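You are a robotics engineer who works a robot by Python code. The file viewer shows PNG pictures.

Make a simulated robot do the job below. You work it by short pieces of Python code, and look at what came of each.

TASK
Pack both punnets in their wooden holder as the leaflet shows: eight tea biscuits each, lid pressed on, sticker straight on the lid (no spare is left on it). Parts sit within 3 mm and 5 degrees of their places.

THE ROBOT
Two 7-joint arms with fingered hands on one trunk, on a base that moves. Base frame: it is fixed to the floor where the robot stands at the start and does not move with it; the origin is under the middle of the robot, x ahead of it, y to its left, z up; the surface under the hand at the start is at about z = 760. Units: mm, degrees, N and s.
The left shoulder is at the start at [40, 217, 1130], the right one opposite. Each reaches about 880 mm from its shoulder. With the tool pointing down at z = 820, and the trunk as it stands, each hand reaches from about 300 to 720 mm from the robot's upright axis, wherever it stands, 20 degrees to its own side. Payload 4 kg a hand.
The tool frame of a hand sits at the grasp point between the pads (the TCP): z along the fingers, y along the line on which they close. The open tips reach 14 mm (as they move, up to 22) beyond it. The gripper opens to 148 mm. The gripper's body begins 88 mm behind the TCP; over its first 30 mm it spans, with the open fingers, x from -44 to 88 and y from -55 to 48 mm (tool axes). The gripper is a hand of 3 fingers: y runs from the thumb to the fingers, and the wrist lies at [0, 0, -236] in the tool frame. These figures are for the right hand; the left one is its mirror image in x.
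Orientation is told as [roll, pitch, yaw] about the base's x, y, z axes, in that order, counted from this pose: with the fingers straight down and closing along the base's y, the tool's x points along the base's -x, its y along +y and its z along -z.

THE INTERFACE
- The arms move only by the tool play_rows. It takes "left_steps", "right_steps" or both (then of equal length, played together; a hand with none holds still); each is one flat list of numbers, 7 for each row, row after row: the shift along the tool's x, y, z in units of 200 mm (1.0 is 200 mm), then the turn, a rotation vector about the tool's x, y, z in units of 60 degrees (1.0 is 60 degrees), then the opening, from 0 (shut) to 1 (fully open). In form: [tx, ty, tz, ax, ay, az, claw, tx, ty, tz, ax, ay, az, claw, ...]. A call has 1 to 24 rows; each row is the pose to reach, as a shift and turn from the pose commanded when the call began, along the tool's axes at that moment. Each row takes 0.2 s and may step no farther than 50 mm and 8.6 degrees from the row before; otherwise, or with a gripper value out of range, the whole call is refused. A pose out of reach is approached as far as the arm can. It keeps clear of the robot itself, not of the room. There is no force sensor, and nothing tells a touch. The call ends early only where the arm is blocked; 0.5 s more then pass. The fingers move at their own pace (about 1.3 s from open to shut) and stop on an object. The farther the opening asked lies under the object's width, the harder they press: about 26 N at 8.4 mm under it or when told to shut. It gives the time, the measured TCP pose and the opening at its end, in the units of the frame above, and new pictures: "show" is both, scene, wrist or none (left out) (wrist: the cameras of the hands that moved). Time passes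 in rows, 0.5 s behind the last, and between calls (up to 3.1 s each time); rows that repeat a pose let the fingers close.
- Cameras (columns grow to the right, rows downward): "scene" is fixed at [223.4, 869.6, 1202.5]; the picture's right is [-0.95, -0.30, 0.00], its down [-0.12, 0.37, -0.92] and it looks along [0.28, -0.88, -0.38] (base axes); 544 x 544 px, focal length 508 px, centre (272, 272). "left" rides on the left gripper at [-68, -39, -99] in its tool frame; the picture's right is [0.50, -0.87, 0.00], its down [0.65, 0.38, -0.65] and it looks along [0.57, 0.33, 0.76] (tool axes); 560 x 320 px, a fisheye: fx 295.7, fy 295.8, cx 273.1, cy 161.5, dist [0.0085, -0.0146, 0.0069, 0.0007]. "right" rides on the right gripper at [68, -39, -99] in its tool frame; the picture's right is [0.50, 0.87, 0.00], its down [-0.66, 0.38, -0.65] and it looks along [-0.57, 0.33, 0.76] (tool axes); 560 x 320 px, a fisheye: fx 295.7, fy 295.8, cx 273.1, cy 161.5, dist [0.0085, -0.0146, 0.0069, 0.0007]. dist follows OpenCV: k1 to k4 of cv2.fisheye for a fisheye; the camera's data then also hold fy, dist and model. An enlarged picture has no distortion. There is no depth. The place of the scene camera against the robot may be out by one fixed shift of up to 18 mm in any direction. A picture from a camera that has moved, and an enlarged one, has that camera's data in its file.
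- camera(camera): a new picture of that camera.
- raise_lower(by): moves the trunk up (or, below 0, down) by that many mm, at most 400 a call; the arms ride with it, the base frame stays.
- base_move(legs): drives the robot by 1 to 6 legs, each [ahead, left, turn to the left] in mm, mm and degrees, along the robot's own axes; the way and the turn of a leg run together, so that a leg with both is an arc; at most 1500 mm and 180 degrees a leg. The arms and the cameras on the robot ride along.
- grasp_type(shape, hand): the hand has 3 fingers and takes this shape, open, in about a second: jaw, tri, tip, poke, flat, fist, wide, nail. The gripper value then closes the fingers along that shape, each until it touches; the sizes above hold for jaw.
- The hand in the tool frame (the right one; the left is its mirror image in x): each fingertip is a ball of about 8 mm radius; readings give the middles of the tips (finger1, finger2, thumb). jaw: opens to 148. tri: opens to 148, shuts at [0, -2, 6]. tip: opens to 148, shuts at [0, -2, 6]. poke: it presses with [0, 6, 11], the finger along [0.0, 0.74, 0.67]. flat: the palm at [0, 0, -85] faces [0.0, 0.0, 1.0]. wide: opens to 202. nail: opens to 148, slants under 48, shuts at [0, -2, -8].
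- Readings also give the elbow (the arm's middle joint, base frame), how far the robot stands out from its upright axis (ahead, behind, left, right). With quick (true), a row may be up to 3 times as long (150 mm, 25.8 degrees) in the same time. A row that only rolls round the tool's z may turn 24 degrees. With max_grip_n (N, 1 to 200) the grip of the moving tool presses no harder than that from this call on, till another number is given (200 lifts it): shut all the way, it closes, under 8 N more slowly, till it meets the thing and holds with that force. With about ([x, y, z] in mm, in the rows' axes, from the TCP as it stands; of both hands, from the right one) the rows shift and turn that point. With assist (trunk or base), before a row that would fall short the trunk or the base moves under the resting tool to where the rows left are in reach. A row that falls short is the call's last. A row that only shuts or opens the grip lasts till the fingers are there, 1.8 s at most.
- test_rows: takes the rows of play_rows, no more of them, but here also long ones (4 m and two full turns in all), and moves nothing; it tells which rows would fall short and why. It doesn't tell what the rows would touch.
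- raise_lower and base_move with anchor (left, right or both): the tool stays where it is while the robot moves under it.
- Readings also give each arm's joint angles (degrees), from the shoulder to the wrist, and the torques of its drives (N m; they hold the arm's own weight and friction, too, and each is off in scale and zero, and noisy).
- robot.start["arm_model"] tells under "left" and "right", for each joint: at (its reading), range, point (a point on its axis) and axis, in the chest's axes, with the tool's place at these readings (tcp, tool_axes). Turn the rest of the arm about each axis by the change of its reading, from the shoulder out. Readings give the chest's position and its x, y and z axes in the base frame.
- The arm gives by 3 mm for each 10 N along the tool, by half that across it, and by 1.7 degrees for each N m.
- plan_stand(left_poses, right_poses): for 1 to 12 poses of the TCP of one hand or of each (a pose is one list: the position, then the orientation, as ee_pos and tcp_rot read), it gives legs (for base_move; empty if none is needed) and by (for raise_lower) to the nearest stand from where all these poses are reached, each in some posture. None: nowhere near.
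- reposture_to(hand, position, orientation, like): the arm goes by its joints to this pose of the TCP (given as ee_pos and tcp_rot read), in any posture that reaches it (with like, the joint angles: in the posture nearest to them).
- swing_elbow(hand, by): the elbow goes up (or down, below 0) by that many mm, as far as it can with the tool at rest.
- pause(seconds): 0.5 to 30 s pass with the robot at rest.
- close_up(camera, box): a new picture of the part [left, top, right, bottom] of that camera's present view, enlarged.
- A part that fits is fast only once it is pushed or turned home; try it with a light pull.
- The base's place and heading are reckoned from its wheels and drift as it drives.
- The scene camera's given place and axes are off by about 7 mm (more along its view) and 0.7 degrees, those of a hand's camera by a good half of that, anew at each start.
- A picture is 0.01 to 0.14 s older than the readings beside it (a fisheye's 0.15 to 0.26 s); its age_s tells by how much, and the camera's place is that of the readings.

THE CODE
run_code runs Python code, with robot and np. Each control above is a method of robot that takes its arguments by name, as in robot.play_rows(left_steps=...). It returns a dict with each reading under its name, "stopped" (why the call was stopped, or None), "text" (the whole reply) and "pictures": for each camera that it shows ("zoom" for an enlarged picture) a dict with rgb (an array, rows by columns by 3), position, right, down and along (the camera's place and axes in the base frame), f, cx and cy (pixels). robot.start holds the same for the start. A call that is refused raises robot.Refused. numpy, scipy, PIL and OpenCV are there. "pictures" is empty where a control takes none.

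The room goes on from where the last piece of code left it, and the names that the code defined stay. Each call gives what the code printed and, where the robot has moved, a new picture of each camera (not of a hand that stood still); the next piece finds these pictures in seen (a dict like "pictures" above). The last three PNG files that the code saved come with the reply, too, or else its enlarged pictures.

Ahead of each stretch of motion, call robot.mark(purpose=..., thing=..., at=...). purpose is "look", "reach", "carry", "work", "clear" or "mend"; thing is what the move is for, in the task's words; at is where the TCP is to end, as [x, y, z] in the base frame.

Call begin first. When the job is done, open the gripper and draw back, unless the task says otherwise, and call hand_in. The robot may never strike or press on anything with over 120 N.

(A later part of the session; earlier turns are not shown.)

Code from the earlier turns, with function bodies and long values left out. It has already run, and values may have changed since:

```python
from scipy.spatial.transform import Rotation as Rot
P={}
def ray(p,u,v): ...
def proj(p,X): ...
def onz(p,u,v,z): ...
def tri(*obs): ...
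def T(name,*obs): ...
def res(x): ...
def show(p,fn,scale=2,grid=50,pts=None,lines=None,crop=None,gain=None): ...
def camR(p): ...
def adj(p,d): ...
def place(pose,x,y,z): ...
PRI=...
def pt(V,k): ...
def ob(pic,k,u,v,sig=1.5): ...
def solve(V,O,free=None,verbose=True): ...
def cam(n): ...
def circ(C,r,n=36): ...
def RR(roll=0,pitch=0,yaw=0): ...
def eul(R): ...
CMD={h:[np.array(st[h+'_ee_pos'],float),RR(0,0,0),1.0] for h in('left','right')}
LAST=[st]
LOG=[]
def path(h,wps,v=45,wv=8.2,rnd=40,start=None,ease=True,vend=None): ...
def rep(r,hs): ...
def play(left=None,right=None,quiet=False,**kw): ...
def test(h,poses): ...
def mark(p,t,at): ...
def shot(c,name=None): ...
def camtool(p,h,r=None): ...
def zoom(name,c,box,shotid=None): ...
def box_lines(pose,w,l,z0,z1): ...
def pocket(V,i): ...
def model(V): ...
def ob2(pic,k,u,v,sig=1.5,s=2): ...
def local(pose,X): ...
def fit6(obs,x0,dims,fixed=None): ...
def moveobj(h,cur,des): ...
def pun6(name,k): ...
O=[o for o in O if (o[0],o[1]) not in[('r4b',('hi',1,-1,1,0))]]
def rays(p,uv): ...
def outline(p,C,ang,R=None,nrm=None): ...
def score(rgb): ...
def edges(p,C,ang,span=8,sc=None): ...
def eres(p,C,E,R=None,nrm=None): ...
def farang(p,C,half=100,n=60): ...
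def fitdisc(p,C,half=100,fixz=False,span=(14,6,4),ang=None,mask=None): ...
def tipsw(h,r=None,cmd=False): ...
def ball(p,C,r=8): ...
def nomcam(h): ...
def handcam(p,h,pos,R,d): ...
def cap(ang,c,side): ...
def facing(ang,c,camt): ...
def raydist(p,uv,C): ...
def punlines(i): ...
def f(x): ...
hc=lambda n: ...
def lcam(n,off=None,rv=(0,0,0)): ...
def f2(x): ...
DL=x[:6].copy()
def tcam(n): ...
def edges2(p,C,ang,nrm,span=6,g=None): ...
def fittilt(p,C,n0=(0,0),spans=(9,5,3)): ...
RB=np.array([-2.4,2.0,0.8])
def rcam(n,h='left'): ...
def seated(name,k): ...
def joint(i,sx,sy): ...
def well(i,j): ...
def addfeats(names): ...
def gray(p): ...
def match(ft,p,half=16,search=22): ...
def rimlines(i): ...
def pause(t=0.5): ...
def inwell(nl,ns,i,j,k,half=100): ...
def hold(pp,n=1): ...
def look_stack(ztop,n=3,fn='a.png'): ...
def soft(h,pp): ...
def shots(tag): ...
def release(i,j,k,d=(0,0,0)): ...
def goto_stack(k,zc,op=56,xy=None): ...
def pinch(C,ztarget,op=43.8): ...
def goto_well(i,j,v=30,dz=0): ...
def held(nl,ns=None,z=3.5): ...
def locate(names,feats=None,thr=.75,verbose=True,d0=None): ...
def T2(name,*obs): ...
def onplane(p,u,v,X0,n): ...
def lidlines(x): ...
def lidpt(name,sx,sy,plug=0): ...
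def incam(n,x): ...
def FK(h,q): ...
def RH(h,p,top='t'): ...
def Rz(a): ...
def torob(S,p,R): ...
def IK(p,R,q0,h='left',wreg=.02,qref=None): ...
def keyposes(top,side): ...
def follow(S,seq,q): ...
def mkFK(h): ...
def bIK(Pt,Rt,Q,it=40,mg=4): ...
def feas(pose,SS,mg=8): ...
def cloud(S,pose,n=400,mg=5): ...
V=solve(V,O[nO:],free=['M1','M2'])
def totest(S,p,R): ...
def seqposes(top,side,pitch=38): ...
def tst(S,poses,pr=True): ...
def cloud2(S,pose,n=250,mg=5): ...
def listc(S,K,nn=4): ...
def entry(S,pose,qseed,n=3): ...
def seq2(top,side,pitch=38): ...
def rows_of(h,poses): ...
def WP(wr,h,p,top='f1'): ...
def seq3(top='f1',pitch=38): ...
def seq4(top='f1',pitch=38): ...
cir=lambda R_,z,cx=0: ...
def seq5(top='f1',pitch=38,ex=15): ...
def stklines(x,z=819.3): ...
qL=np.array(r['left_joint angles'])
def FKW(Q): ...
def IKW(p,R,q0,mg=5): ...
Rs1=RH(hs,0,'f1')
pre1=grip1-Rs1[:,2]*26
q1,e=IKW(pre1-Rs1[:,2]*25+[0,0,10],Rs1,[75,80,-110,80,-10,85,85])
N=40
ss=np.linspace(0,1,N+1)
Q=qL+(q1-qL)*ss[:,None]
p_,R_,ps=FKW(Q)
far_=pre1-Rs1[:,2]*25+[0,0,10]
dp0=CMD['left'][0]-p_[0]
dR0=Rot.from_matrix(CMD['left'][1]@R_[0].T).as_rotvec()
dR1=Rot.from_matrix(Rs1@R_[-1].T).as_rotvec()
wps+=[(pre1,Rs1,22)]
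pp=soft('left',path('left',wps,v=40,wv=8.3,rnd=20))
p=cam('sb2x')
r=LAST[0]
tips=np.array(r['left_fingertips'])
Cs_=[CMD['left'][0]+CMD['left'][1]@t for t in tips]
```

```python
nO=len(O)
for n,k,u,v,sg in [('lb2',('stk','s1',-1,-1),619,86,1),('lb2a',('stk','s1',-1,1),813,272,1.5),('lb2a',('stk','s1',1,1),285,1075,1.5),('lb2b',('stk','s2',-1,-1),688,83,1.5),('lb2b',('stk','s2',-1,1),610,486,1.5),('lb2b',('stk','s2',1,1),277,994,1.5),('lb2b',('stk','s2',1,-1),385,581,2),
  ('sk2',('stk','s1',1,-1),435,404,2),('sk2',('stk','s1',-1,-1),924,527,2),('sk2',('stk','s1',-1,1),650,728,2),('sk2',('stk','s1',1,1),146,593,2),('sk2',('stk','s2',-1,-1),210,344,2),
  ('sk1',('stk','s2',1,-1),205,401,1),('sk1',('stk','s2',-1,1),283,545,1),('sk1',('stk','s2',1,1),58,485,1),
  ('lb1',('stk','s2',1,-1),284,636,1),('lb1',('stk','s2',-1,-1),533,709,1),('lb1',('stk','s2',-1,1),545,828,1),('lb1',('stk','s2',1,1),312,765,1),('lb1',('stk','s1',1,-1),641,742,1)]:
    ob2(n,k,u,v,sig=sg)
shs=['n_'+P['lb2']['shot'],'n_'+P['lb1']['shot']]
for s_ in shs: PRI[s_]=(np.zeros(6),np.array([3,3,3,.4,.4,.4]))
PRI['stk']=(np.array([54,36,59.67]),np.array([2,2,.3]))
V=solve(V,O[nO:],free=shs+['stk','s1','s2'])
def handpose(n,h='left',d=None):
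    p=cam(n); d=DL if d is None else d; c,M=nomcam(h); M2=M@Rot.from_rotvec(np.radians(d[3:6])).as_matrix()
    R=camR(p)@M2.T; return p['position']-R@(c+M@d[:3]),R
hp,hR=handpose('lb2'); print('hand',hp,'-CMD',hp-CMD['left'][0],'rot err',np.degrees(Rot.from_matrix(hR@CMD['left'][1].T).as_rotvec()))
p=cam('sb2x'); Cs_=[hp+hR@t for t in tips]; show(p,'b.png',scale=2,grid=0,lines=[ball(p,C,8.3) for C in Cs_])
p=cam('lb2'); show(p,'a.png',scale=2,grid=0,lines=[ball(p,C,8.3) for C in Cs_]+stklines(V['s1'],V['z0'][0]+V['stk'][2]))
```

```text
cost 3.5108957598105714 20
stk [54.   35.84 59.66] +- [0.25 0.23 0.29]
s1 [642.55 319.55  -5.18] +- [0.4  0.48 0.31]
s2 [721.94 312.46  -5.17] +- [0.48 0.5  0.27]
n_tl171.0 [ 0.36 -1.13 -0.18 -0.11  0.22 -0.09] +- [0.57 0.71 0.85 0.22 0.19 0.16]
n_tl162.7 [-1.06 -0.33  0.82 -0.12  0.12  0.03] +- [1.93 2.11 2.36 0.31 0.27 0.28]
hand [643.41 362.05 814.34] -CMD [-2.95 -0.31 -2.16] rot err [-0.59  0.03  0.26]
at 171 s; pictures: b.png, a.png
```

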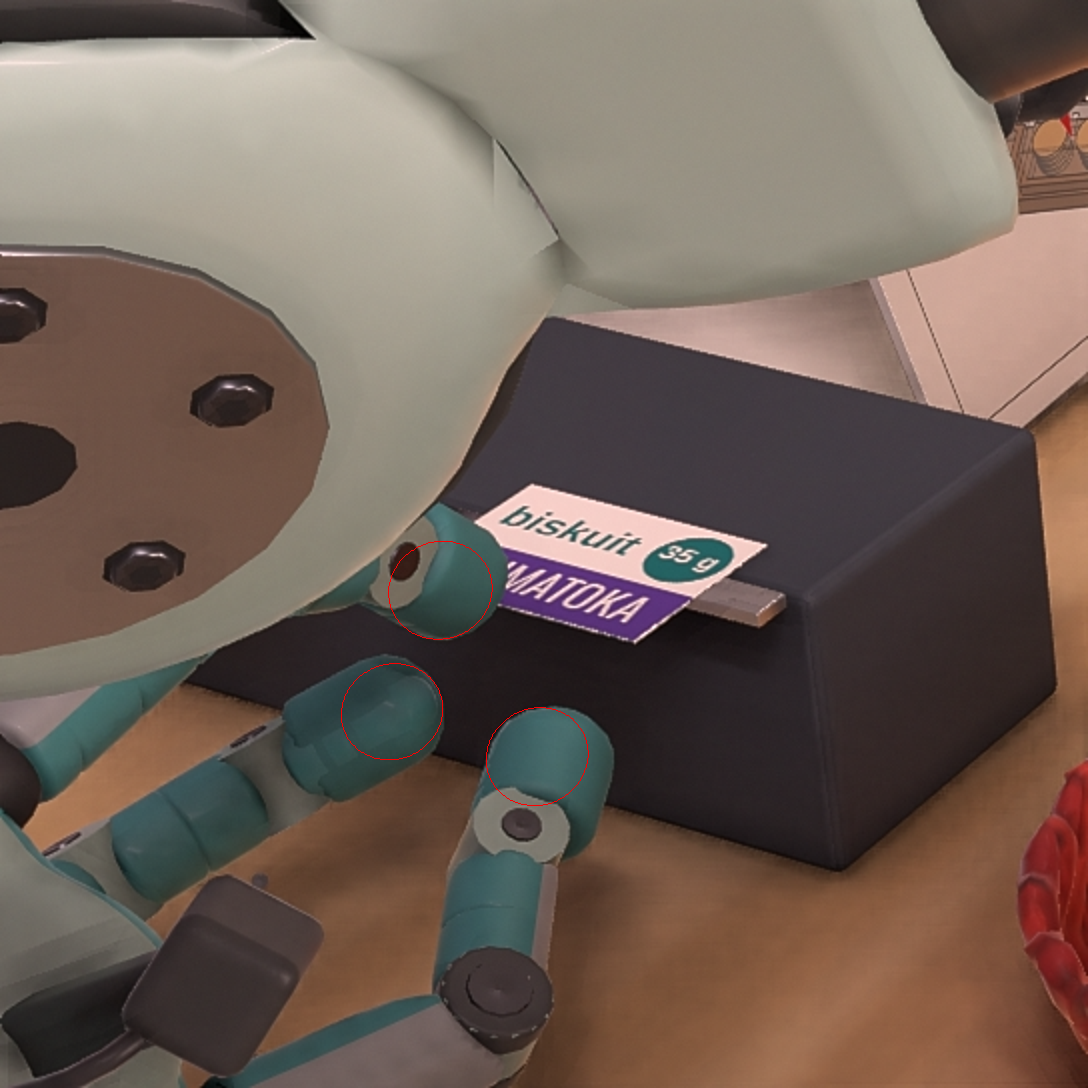

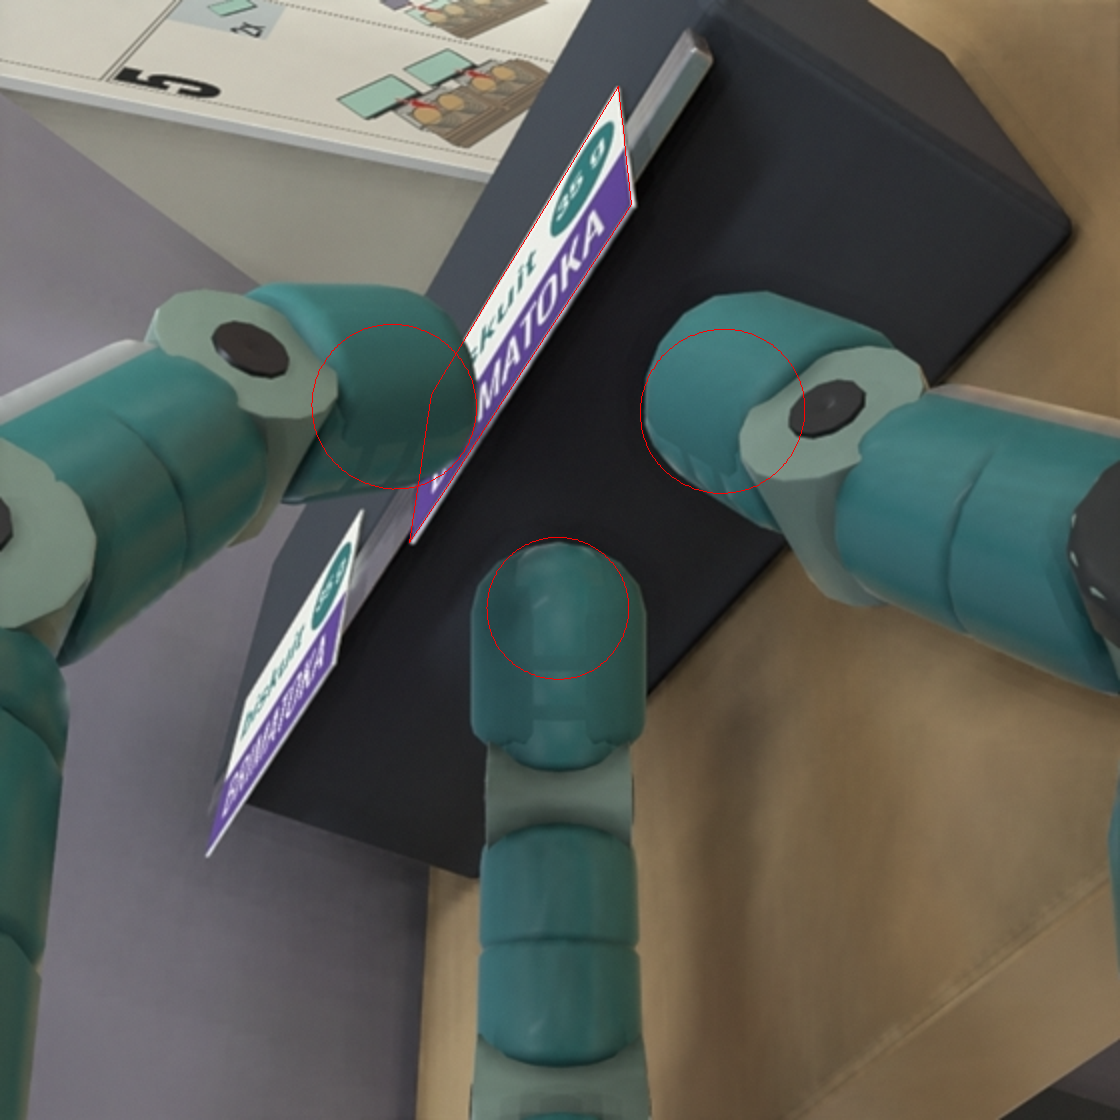

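```python
BL=hp-CMD['left'][0]
Rs1=RH(-90+V['s1'][2]-0.2,0.4,'f1')
gt=place(V['s1'],0,17.92-6.5+6,816.2); gc=gt-BL; print(gc)
ax=Rs1[:,2]; lo=np.array([0,0,-1.6])
pp=[(gc+lo-ax*d,Rs1,22/148) for d in (22,14,7,2,0)]
pp+=[(gc+lo*.6,Rs1,16/148),(gc+lo*.1,Rs1,10/148)]+[(gc,Rs1,3.5/148)]*4
mark('reach','sticker 1 on the dispenser',gc)
play(left=pp,max_grip_n=4)
zoom('lb3','left',[150,60,400,260]); show(cam('lb3'),'a.png',scale=2,grid=0)
zoom('sb3','scene',[70,315,135,380]); show(cam('sb3'),'b.png',scale=2,grid=0,lines=stklines(V['s1']))
```

```text
[647.07 337.2  818.36]
left t 174.6 pos [644.4, 336.5, 818.3] err [-2.67 -0.7  -0.06] rot [89.6, -60.2, 175.1] w 6.1 tips [[-7.7, 4.6, 4.9], [8.5, 5.2, 4.5], [-0.8, -7.1, 5.0]] q [39.2, 77.9, -103.5, 60.0, 3.1, 107.0, 58.0] elb [501.6, 571.4, 1041.2]
at 175 s; pictures: scene, left, a.png, b.png
```

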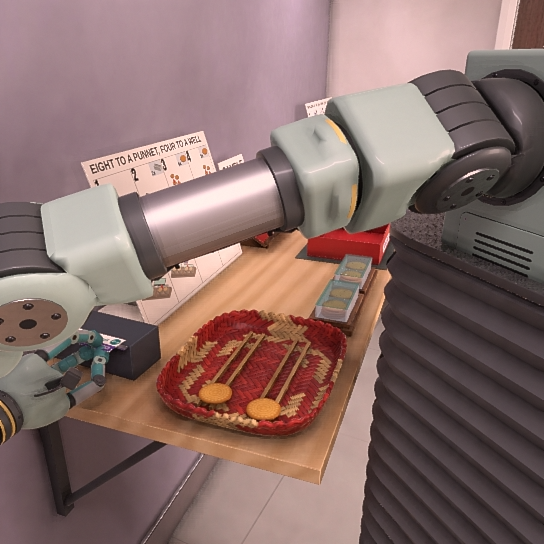

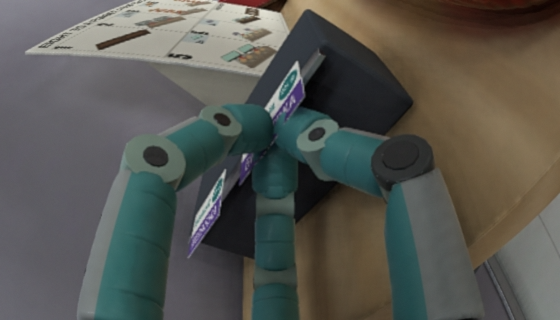

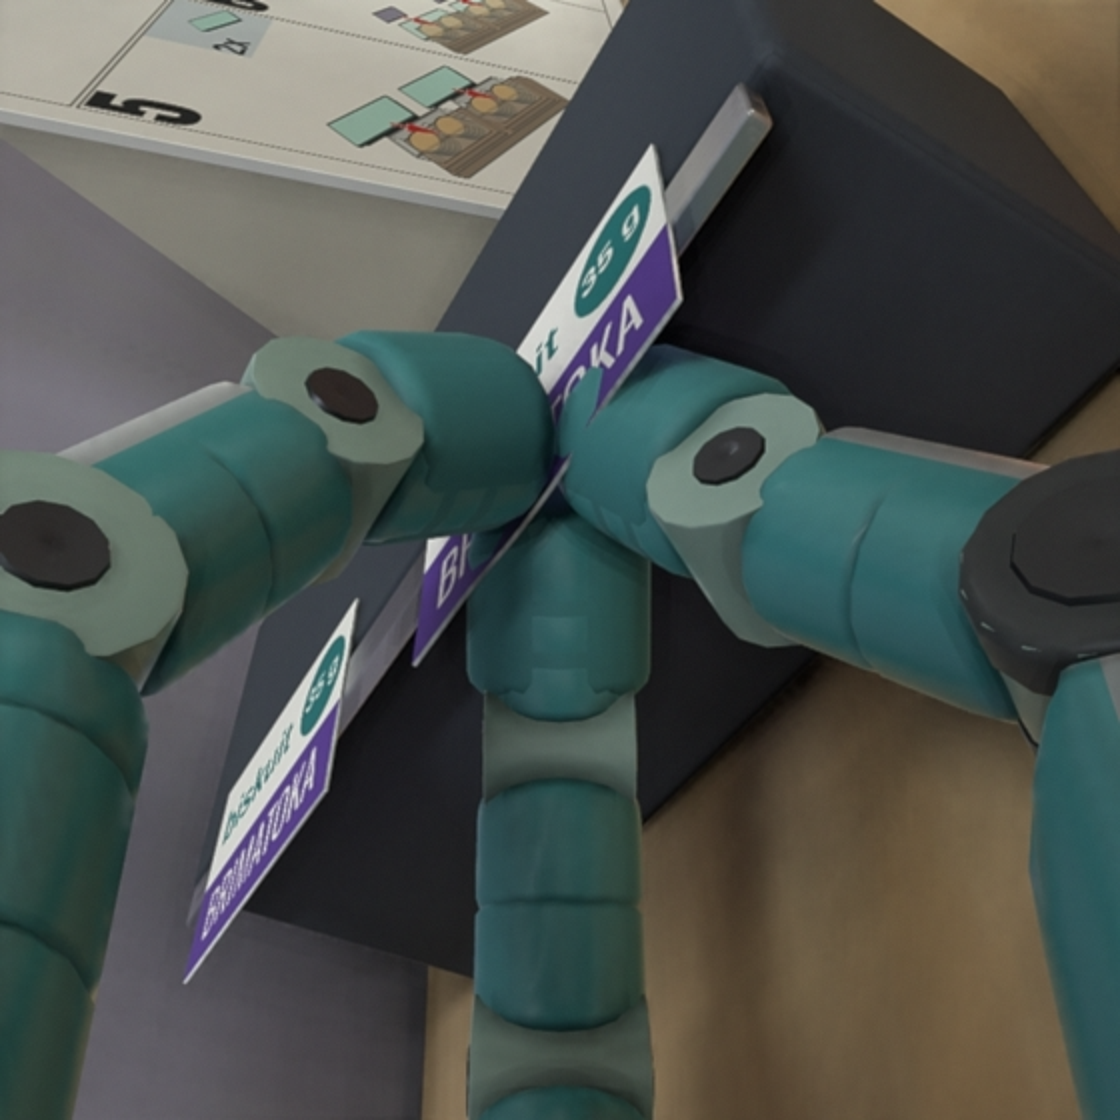

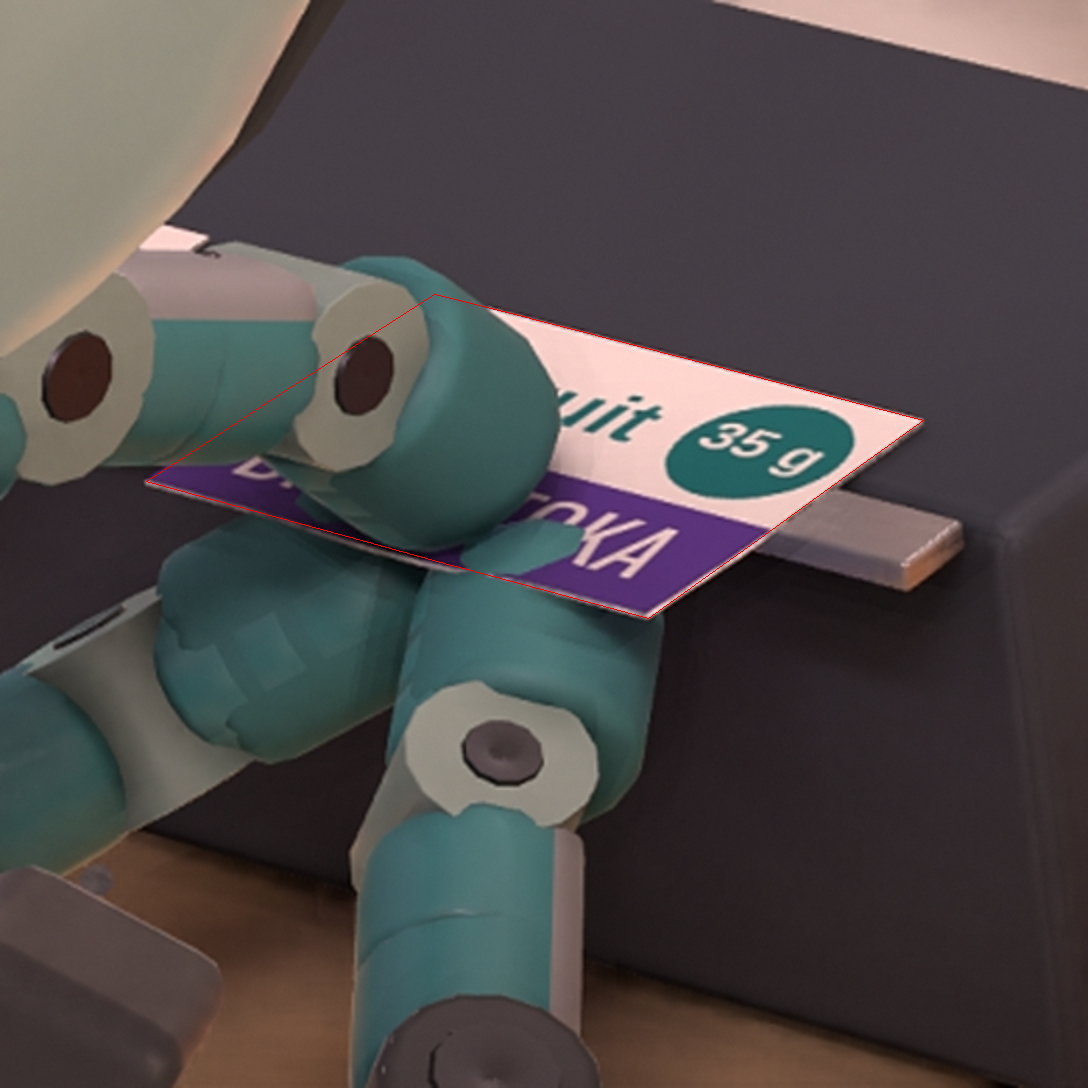

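```python
mark('work','peel sticker 1 off the dispenser',gc-ax*7+[0,0,3])
w=CMD['left'][2]
pp=[(gc-ax*d+[0,0,z],Rs1,w) for d,z in ((1.5,.3),(3.5,1),(5.5,2),(7,3),(7,3))]
play(left=pp)
zoom('lb4','left',[150,60,400,260]); show(cam('lb4'),'a.png',scale=2,grid=0)
zoom('sb4','scene',[70,315,135,380]); show(cam('sb4'),'b.png',scale=2,grid=0,lines=stklines(V['s1']))
```

```text
left t 176.2 pos [645.4, 340.0, 820.1] err [-2.33 -4.17 -1.31] rot [89.6, -60.2, 175.1] w 3.4 tips [[-8.7, 5.1, 6.2], [8.4, 3.0, 4.5], [0.3, -9.4, 6.2]] q [39.0, 78.2, -103.4, 59.6, 2.6, 107.9, 57.8] elb [501.4, 576.3, 1042.5]
at 176 s; pictures: scene, left, a.png, b.png
```

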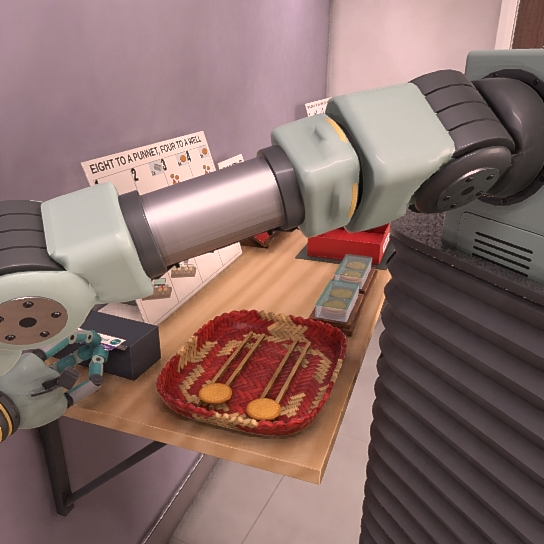

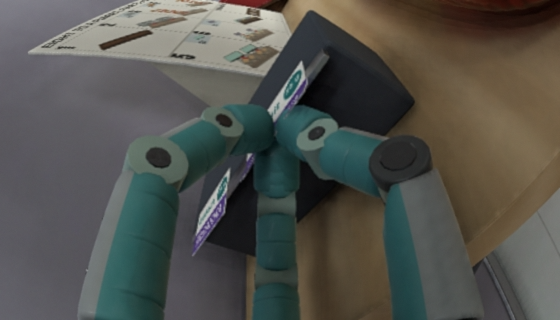

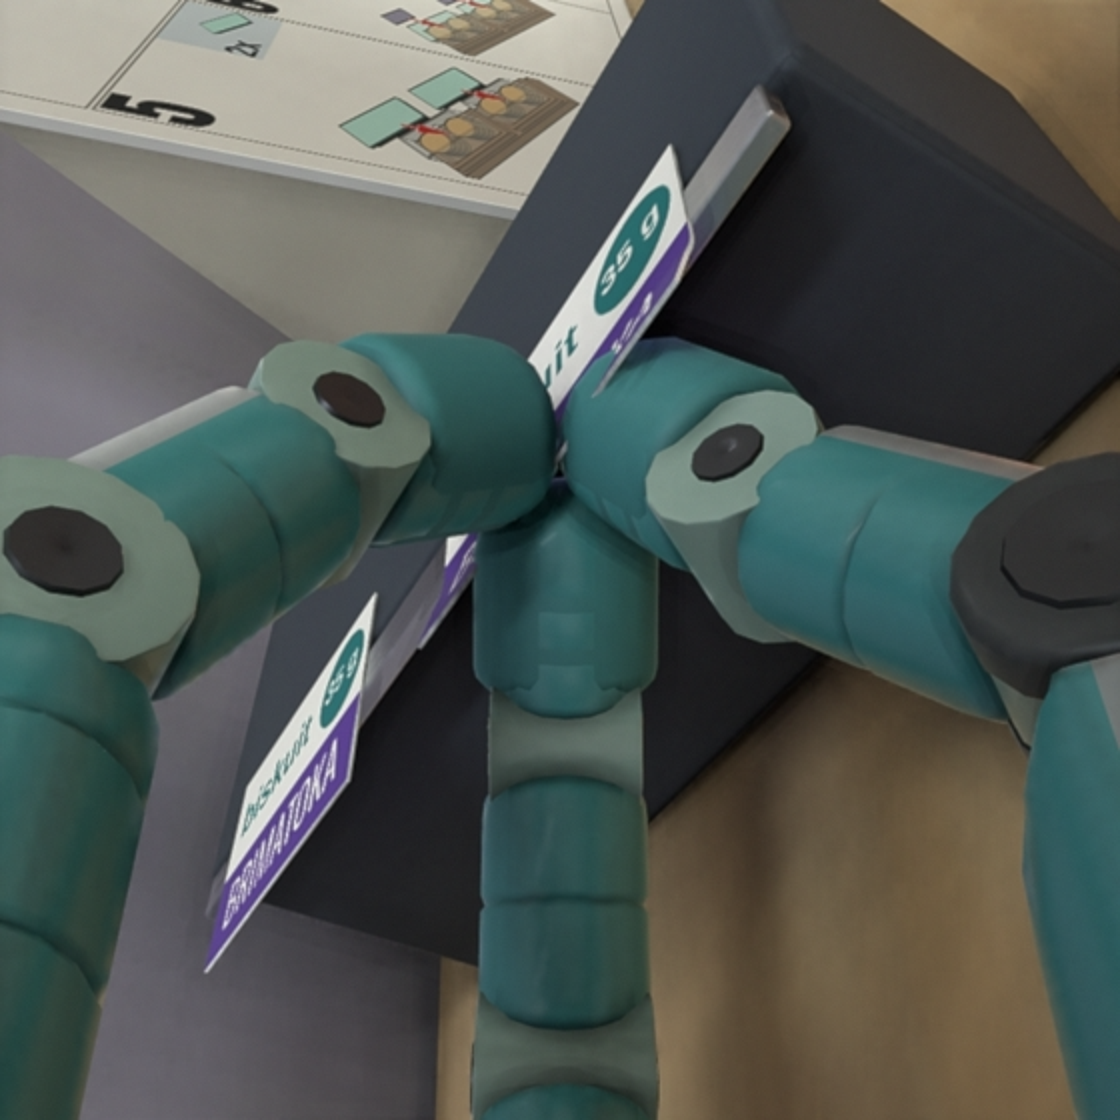

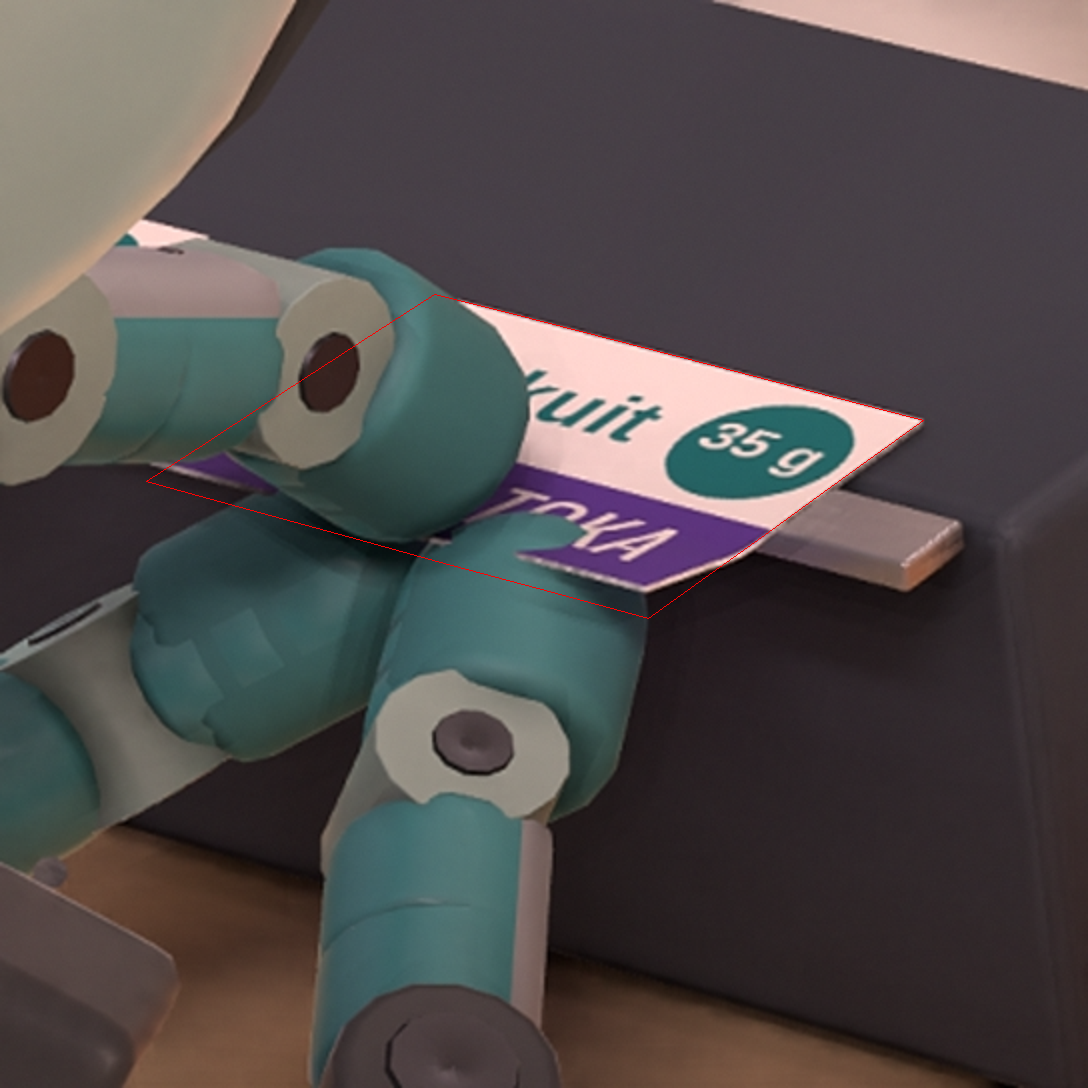

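```python
zoom('lb4a','left',[250,50,330,140]); show(cam('lb4a'),'a.png',scale=2,grid=0)
zoom('lb4b','left',[175,150,270,260]); show(cam('lb4b'),'b.png',scale=2,grid=0)
zoom('sb4b','scene',[80,332,120,362]); show(cam('sb4b'),'c.png',scale=2,grid=0)
for l in LOG[-3:]: print(l[0]['t'],l[0]['left_joint torques'],l[0]['left_joint angles'],l[0]['chest position'])
```

```text
171.0 [7.06, 13.01, 1.75, -1.14, 0.53, 0.75, 0.0] [36.4, 77.3, -104.3, 55.3, 0.9, 114.9, 53.8] [34.9, 234.9, 1131.9]
174.6 [7.61, 12.01, 2.19, -0.89, 0.52, 0.87, -0.02] [39.2, 77.9, -103.5, 60.0, 3.1, 107.0, 58.0] [34.9, 234.8, 1131.9]
176.2 [5.29, 14.32, 1.64, -2.21, 0.62, 1.19, -0.03] [39.0, 78.2, -103.4, 59.6, 2.6, 107.9, 57.8] [34.3, 234.2, 1131.7]
at 176 s; pictures: a.png, b.png, c.png
```

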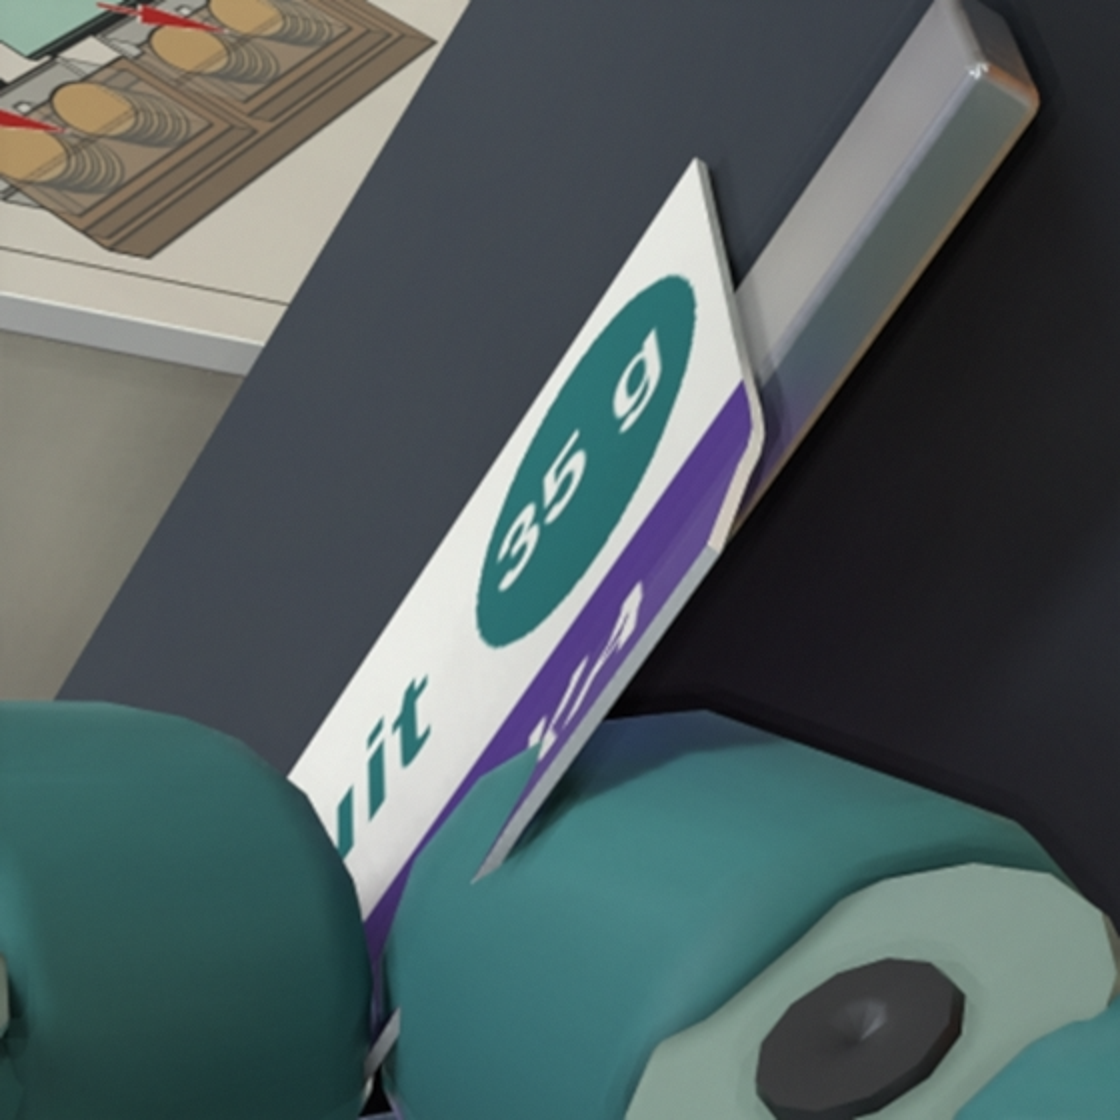

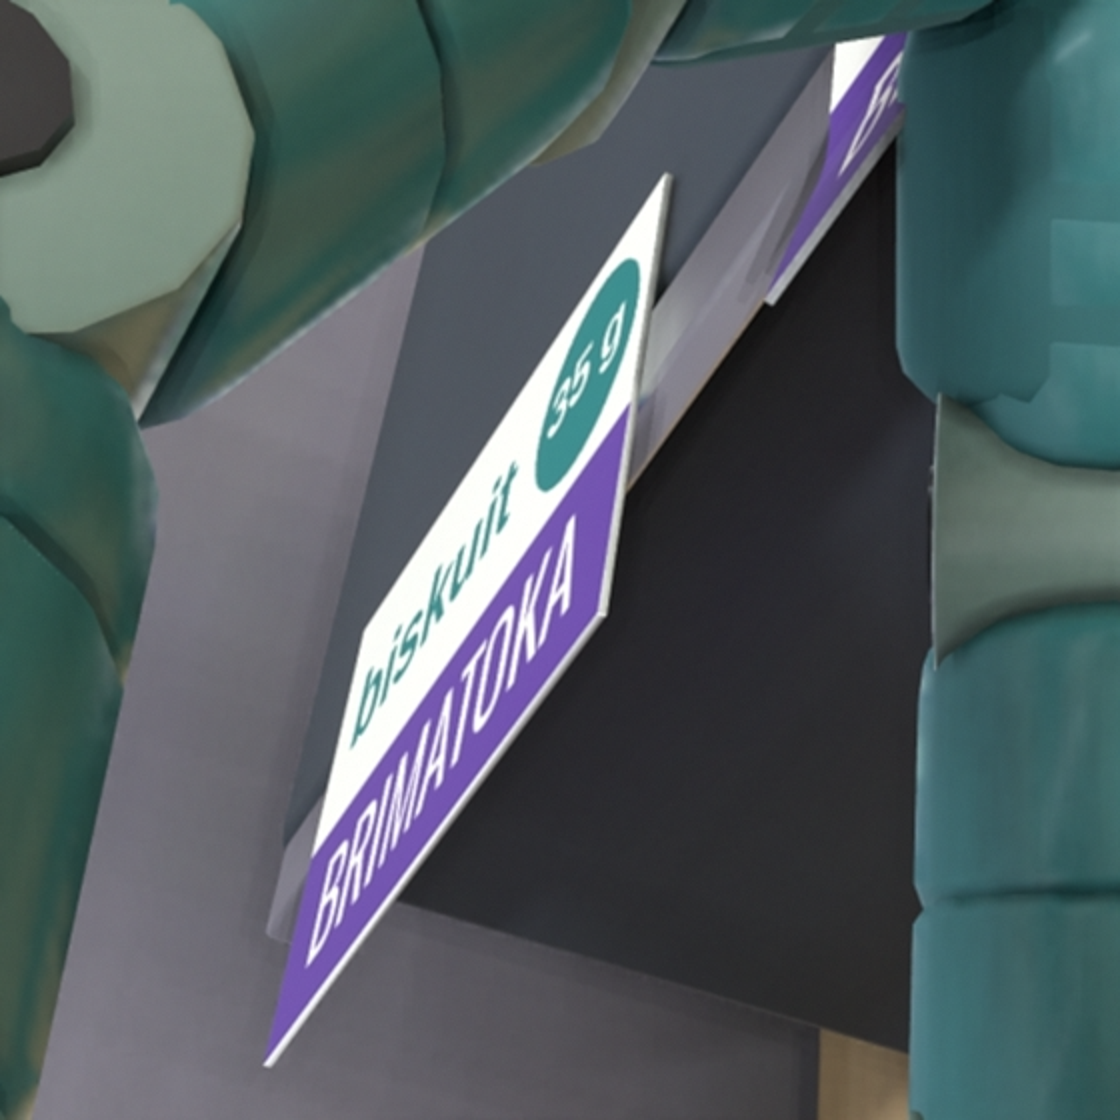

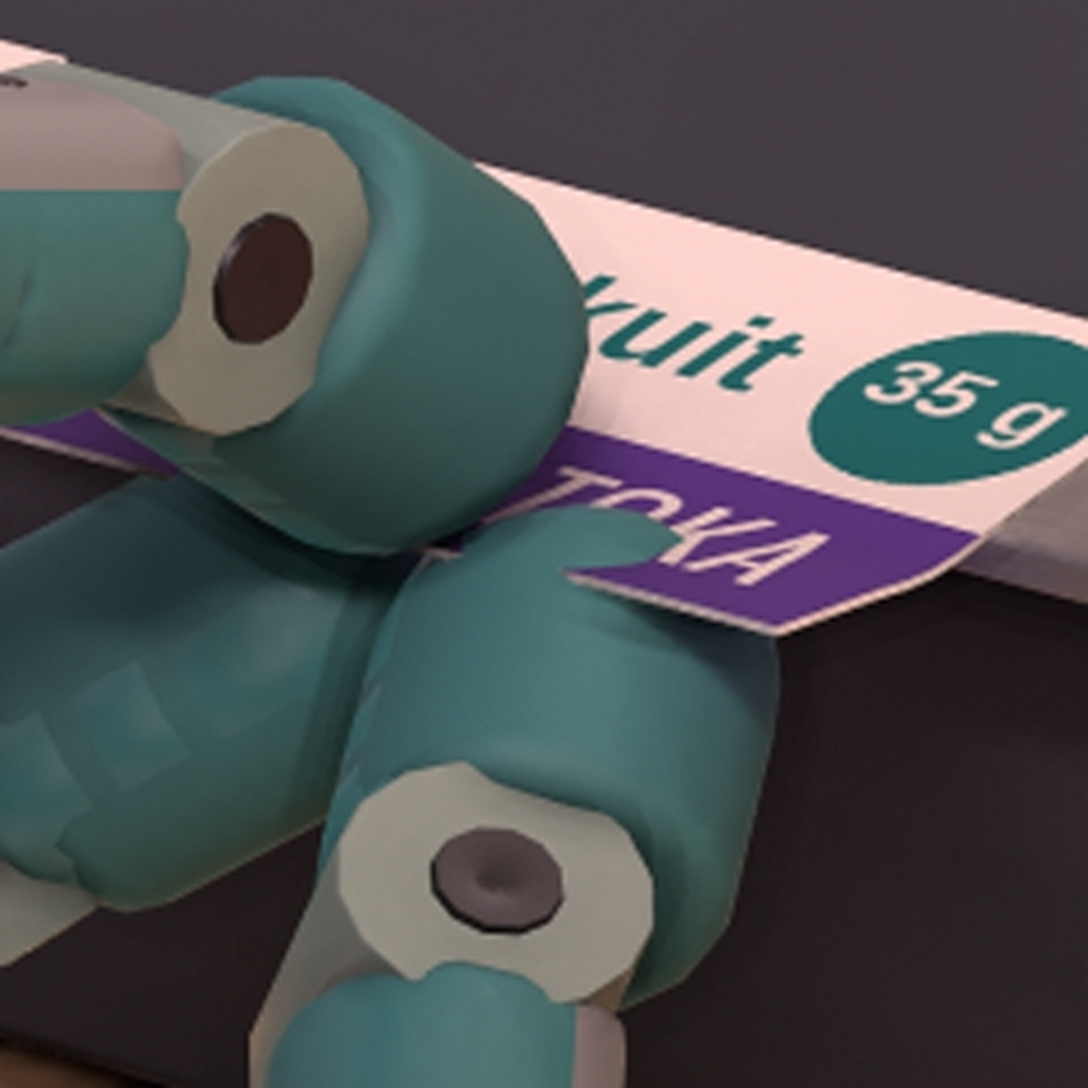

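```python
nO=len(O)
for n,k,u,v,sg in [('lb4a',('stk','s1',-1,-1),695,156,1.5),('lb4b',('stk','s2',-1,-1),666,172,1.5),('lb4b',('stk','s2',-1,1),601,612,1.5),('lb4b',('stk','s2',1,1),263,1064,1.5),('lb4b',('stk','s2',1,-1),362,631,2),
   ('lb3',('stk','s1',-1,-1),653,144,1),('lb3',('stk','s2',-1,-1),356,599,1),('lb3',('stk','s2',-1,1),326,790,1),('lb3',('stk','s2',1,1),183,983,1),('lb3',('stk','s1',-1,1),679,298,1.5),('lb3',('stk','s1',1,1),412,665,1.5)]:
    ob2(n,k,u,v,sig=sg)
shs=['n_'+P['lb4']['shot'],'n_'+P['lb3']['shot']]
for s_ in shs: PRI[s_]=(V['n_'+P['lb2']['shot']].copy(),np.array([3,3,3,.15,.15,.15]))
V=solve(V,O[nO:],free=shs)
for n,l in(('lb3',LOG[-2]),('lb4',LOG[-1])):
    hp_,hR_=handpose(n); print(n,'hand',local(V['s1'],hp_),'bias',hp_-l[1]['left'][0],[np.round(local(V['s1'],hp_+hR_@t),1) for t in np.array(l[0]['left_fingertips'])])
for nm_,obs in [('corner',[('lb4a',709,545),('sb4b',776,630)]),('bend',[('lb4a',752,445),('sb4b',940,572)]),('purple',[('lb4a',745,380),('sb4b',981,537)])]:
    X,e=tri(*[(cam(n),u/2,v/2) for n,u,v in obs]); print(nm_,local(V['s1'],X),e)
```

```text
cost 2.7087920591710857 11
n_tl176.2 [ 0.36 -1.    0.2  -0.11  0.23  0.02] +- [0.37 0.4  0.29 0.13 0.13 0.09]
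n_tl174.6 [-0.38 -1.54 -1.07 -0.06  0.16  0.01] +- [0.37 0.39 0.43 0.13 0.14 0.11]
lb3 hand [  0.32  17.85 815.88] bias [-2.6   0.09 -2.47] [array([  0.5,  13. , 824.9]), array([  9.1,  13.4, 811.1]), array([ -6.2,  12.8, 813.1])]
lb4 hand [  0.67  20.27 818.38] bias [-2.68 -4.5  -3.02] [array([  0.8,  14.1, 828.5]), array([  7.5,  15.8, 812.6]), array([ -7.3,  14.1, 813.4])]
corner [-27.26  18.2  822.5 ] [0.1, 0.1]
bend [-26.03   4.72 818.32] [0.2, 0.2]
purple [-27.03   2.39 819.24] [0.0, 0.0]
at 176 s; pictures: none, as the robot has not moved
```

```python
BL=np.array([-2.6,0.1,-2.4])
gt=place(V['s1'],0,16.2,816.0); gc=gt-BL; print(gc,CMD['left'][0])
mark('mend','take sticker 1 deeper in the pinch',gc)
pp=[(gc-ax*4+[0,0,1.8],Rs1,3.5/148),(gc-ax*3.5+[0,0,.5],Rs1,15/148),(gc-ax*1.5+[0,0,-.5],Rs1,15/148),(gc+[0,0,-.5],Rs1,15/148),(gc+[0,0,-.2],Rs1,10/148)]+[(gc,Rs1,1.5/148)]*3
play(left=pp,max_grip_n=6)
zoom('lb5','left',[150,60,400,260]); show(cam('lb5'),'a.png',scale=2,grid=0)
zoom('sb5','scene',[70,315,135,380]); show(cam('sb5'),'b.png',scale=2,grid=0,lines=stklines(V['s1']))
print(LAST[0]['left_joint torques'])
```

```text
[646.61 335.58 818.4 ] [647.73 344.17 821.41]
left t 178.4 pos [645.3, 336.1, 817.7] err [-1.31  0.52 -0.7 ] rot [89.5, -60.2, 175.2] w 10.1 tips [[-7.2, 5.1, 4.4], [6.9, 2.6, 3.0], [0.1, -9.1, 4.6]] q [39.1, 78.0, -103.3, 60.4, 3.2, 106.5, 58.2] elb [500.9, 570.4, 1039.9]
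[8.15, 10.6, 2.61, -0.62, 0.76, 0.8, 0.01]
at 178 s; pictures: scene, left, a.png, b.png
```

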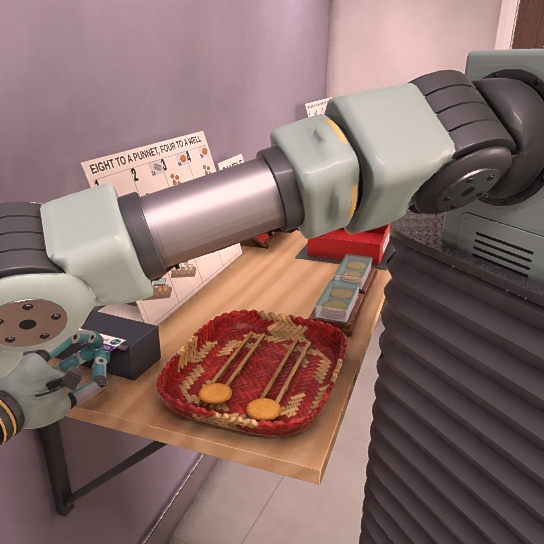

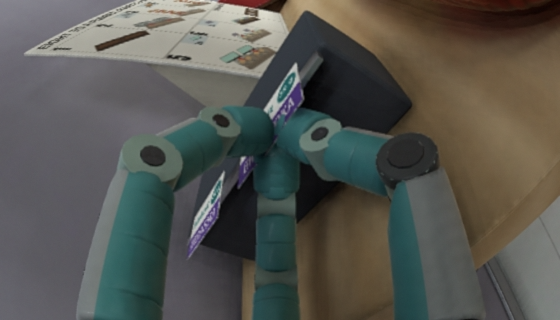

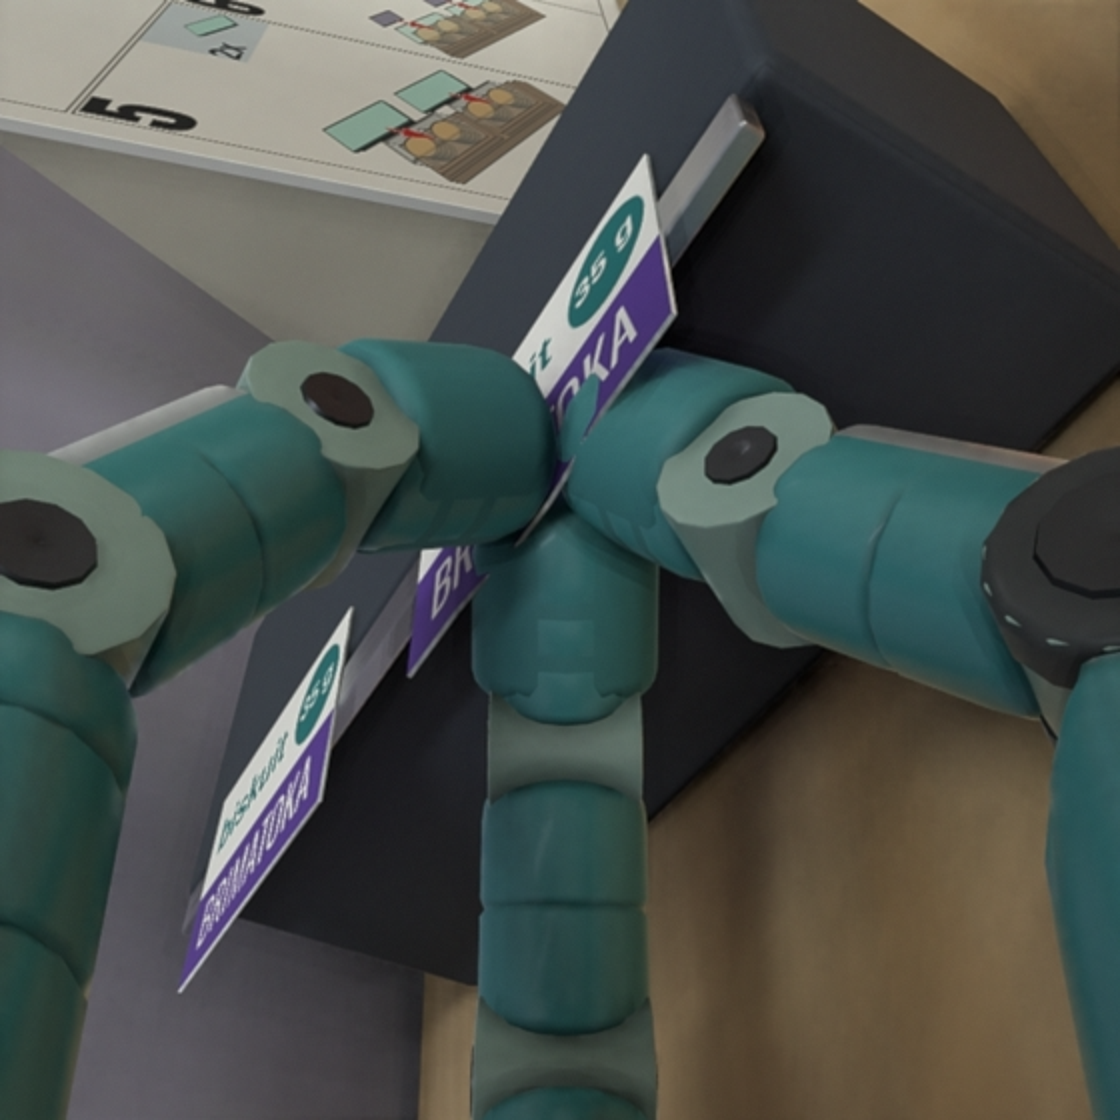

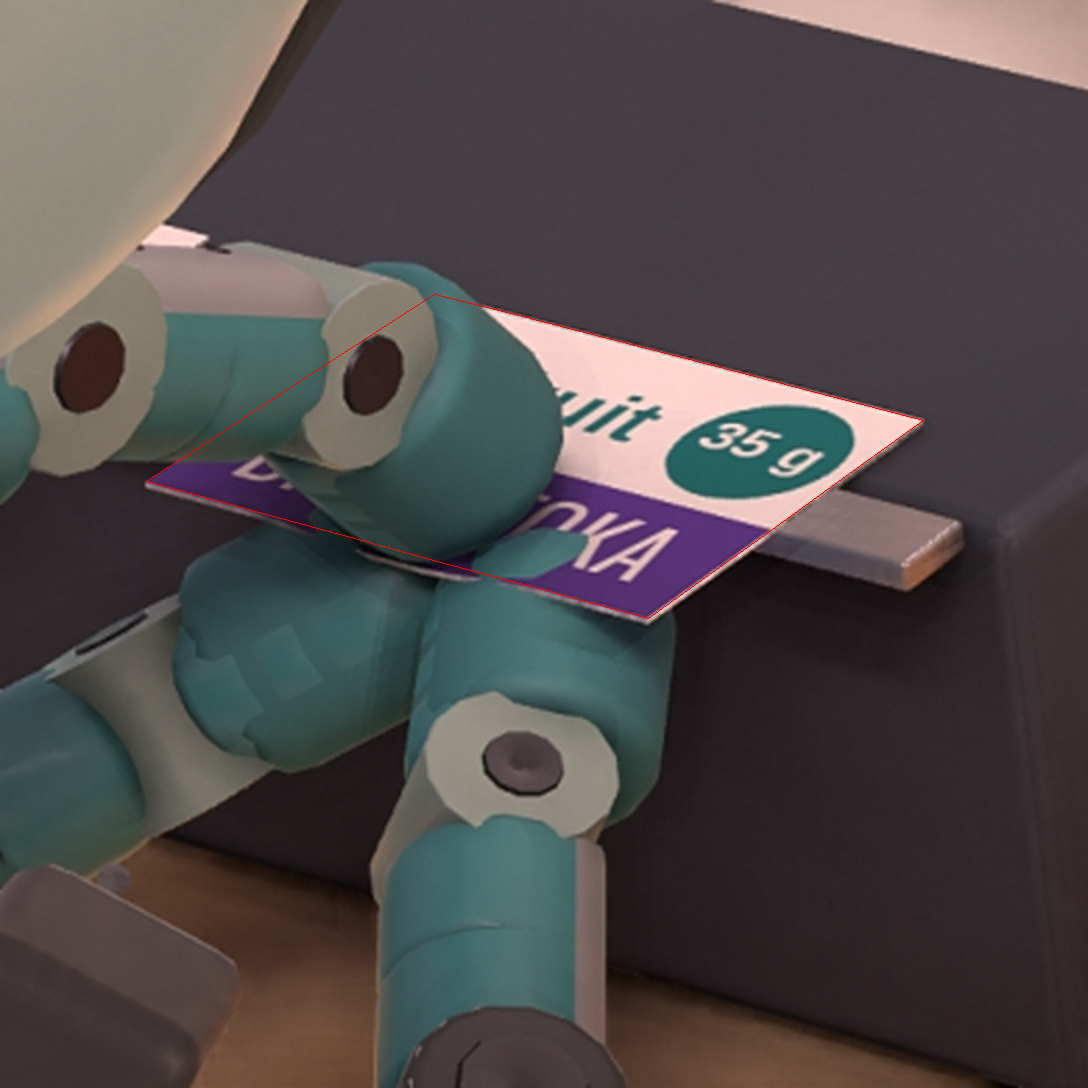

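```python
zoom('sb5b','scene',[80,332,120,362]); show(cam('sb5b'),'c.png',scale=2,grid=0)
zoom('lb5b','left',[235,85,325,185]); show(cam('lb5b'),'b.png',scale=2,grid=0)
```

```text
at 178 s; pictures: c.png, b.png
```

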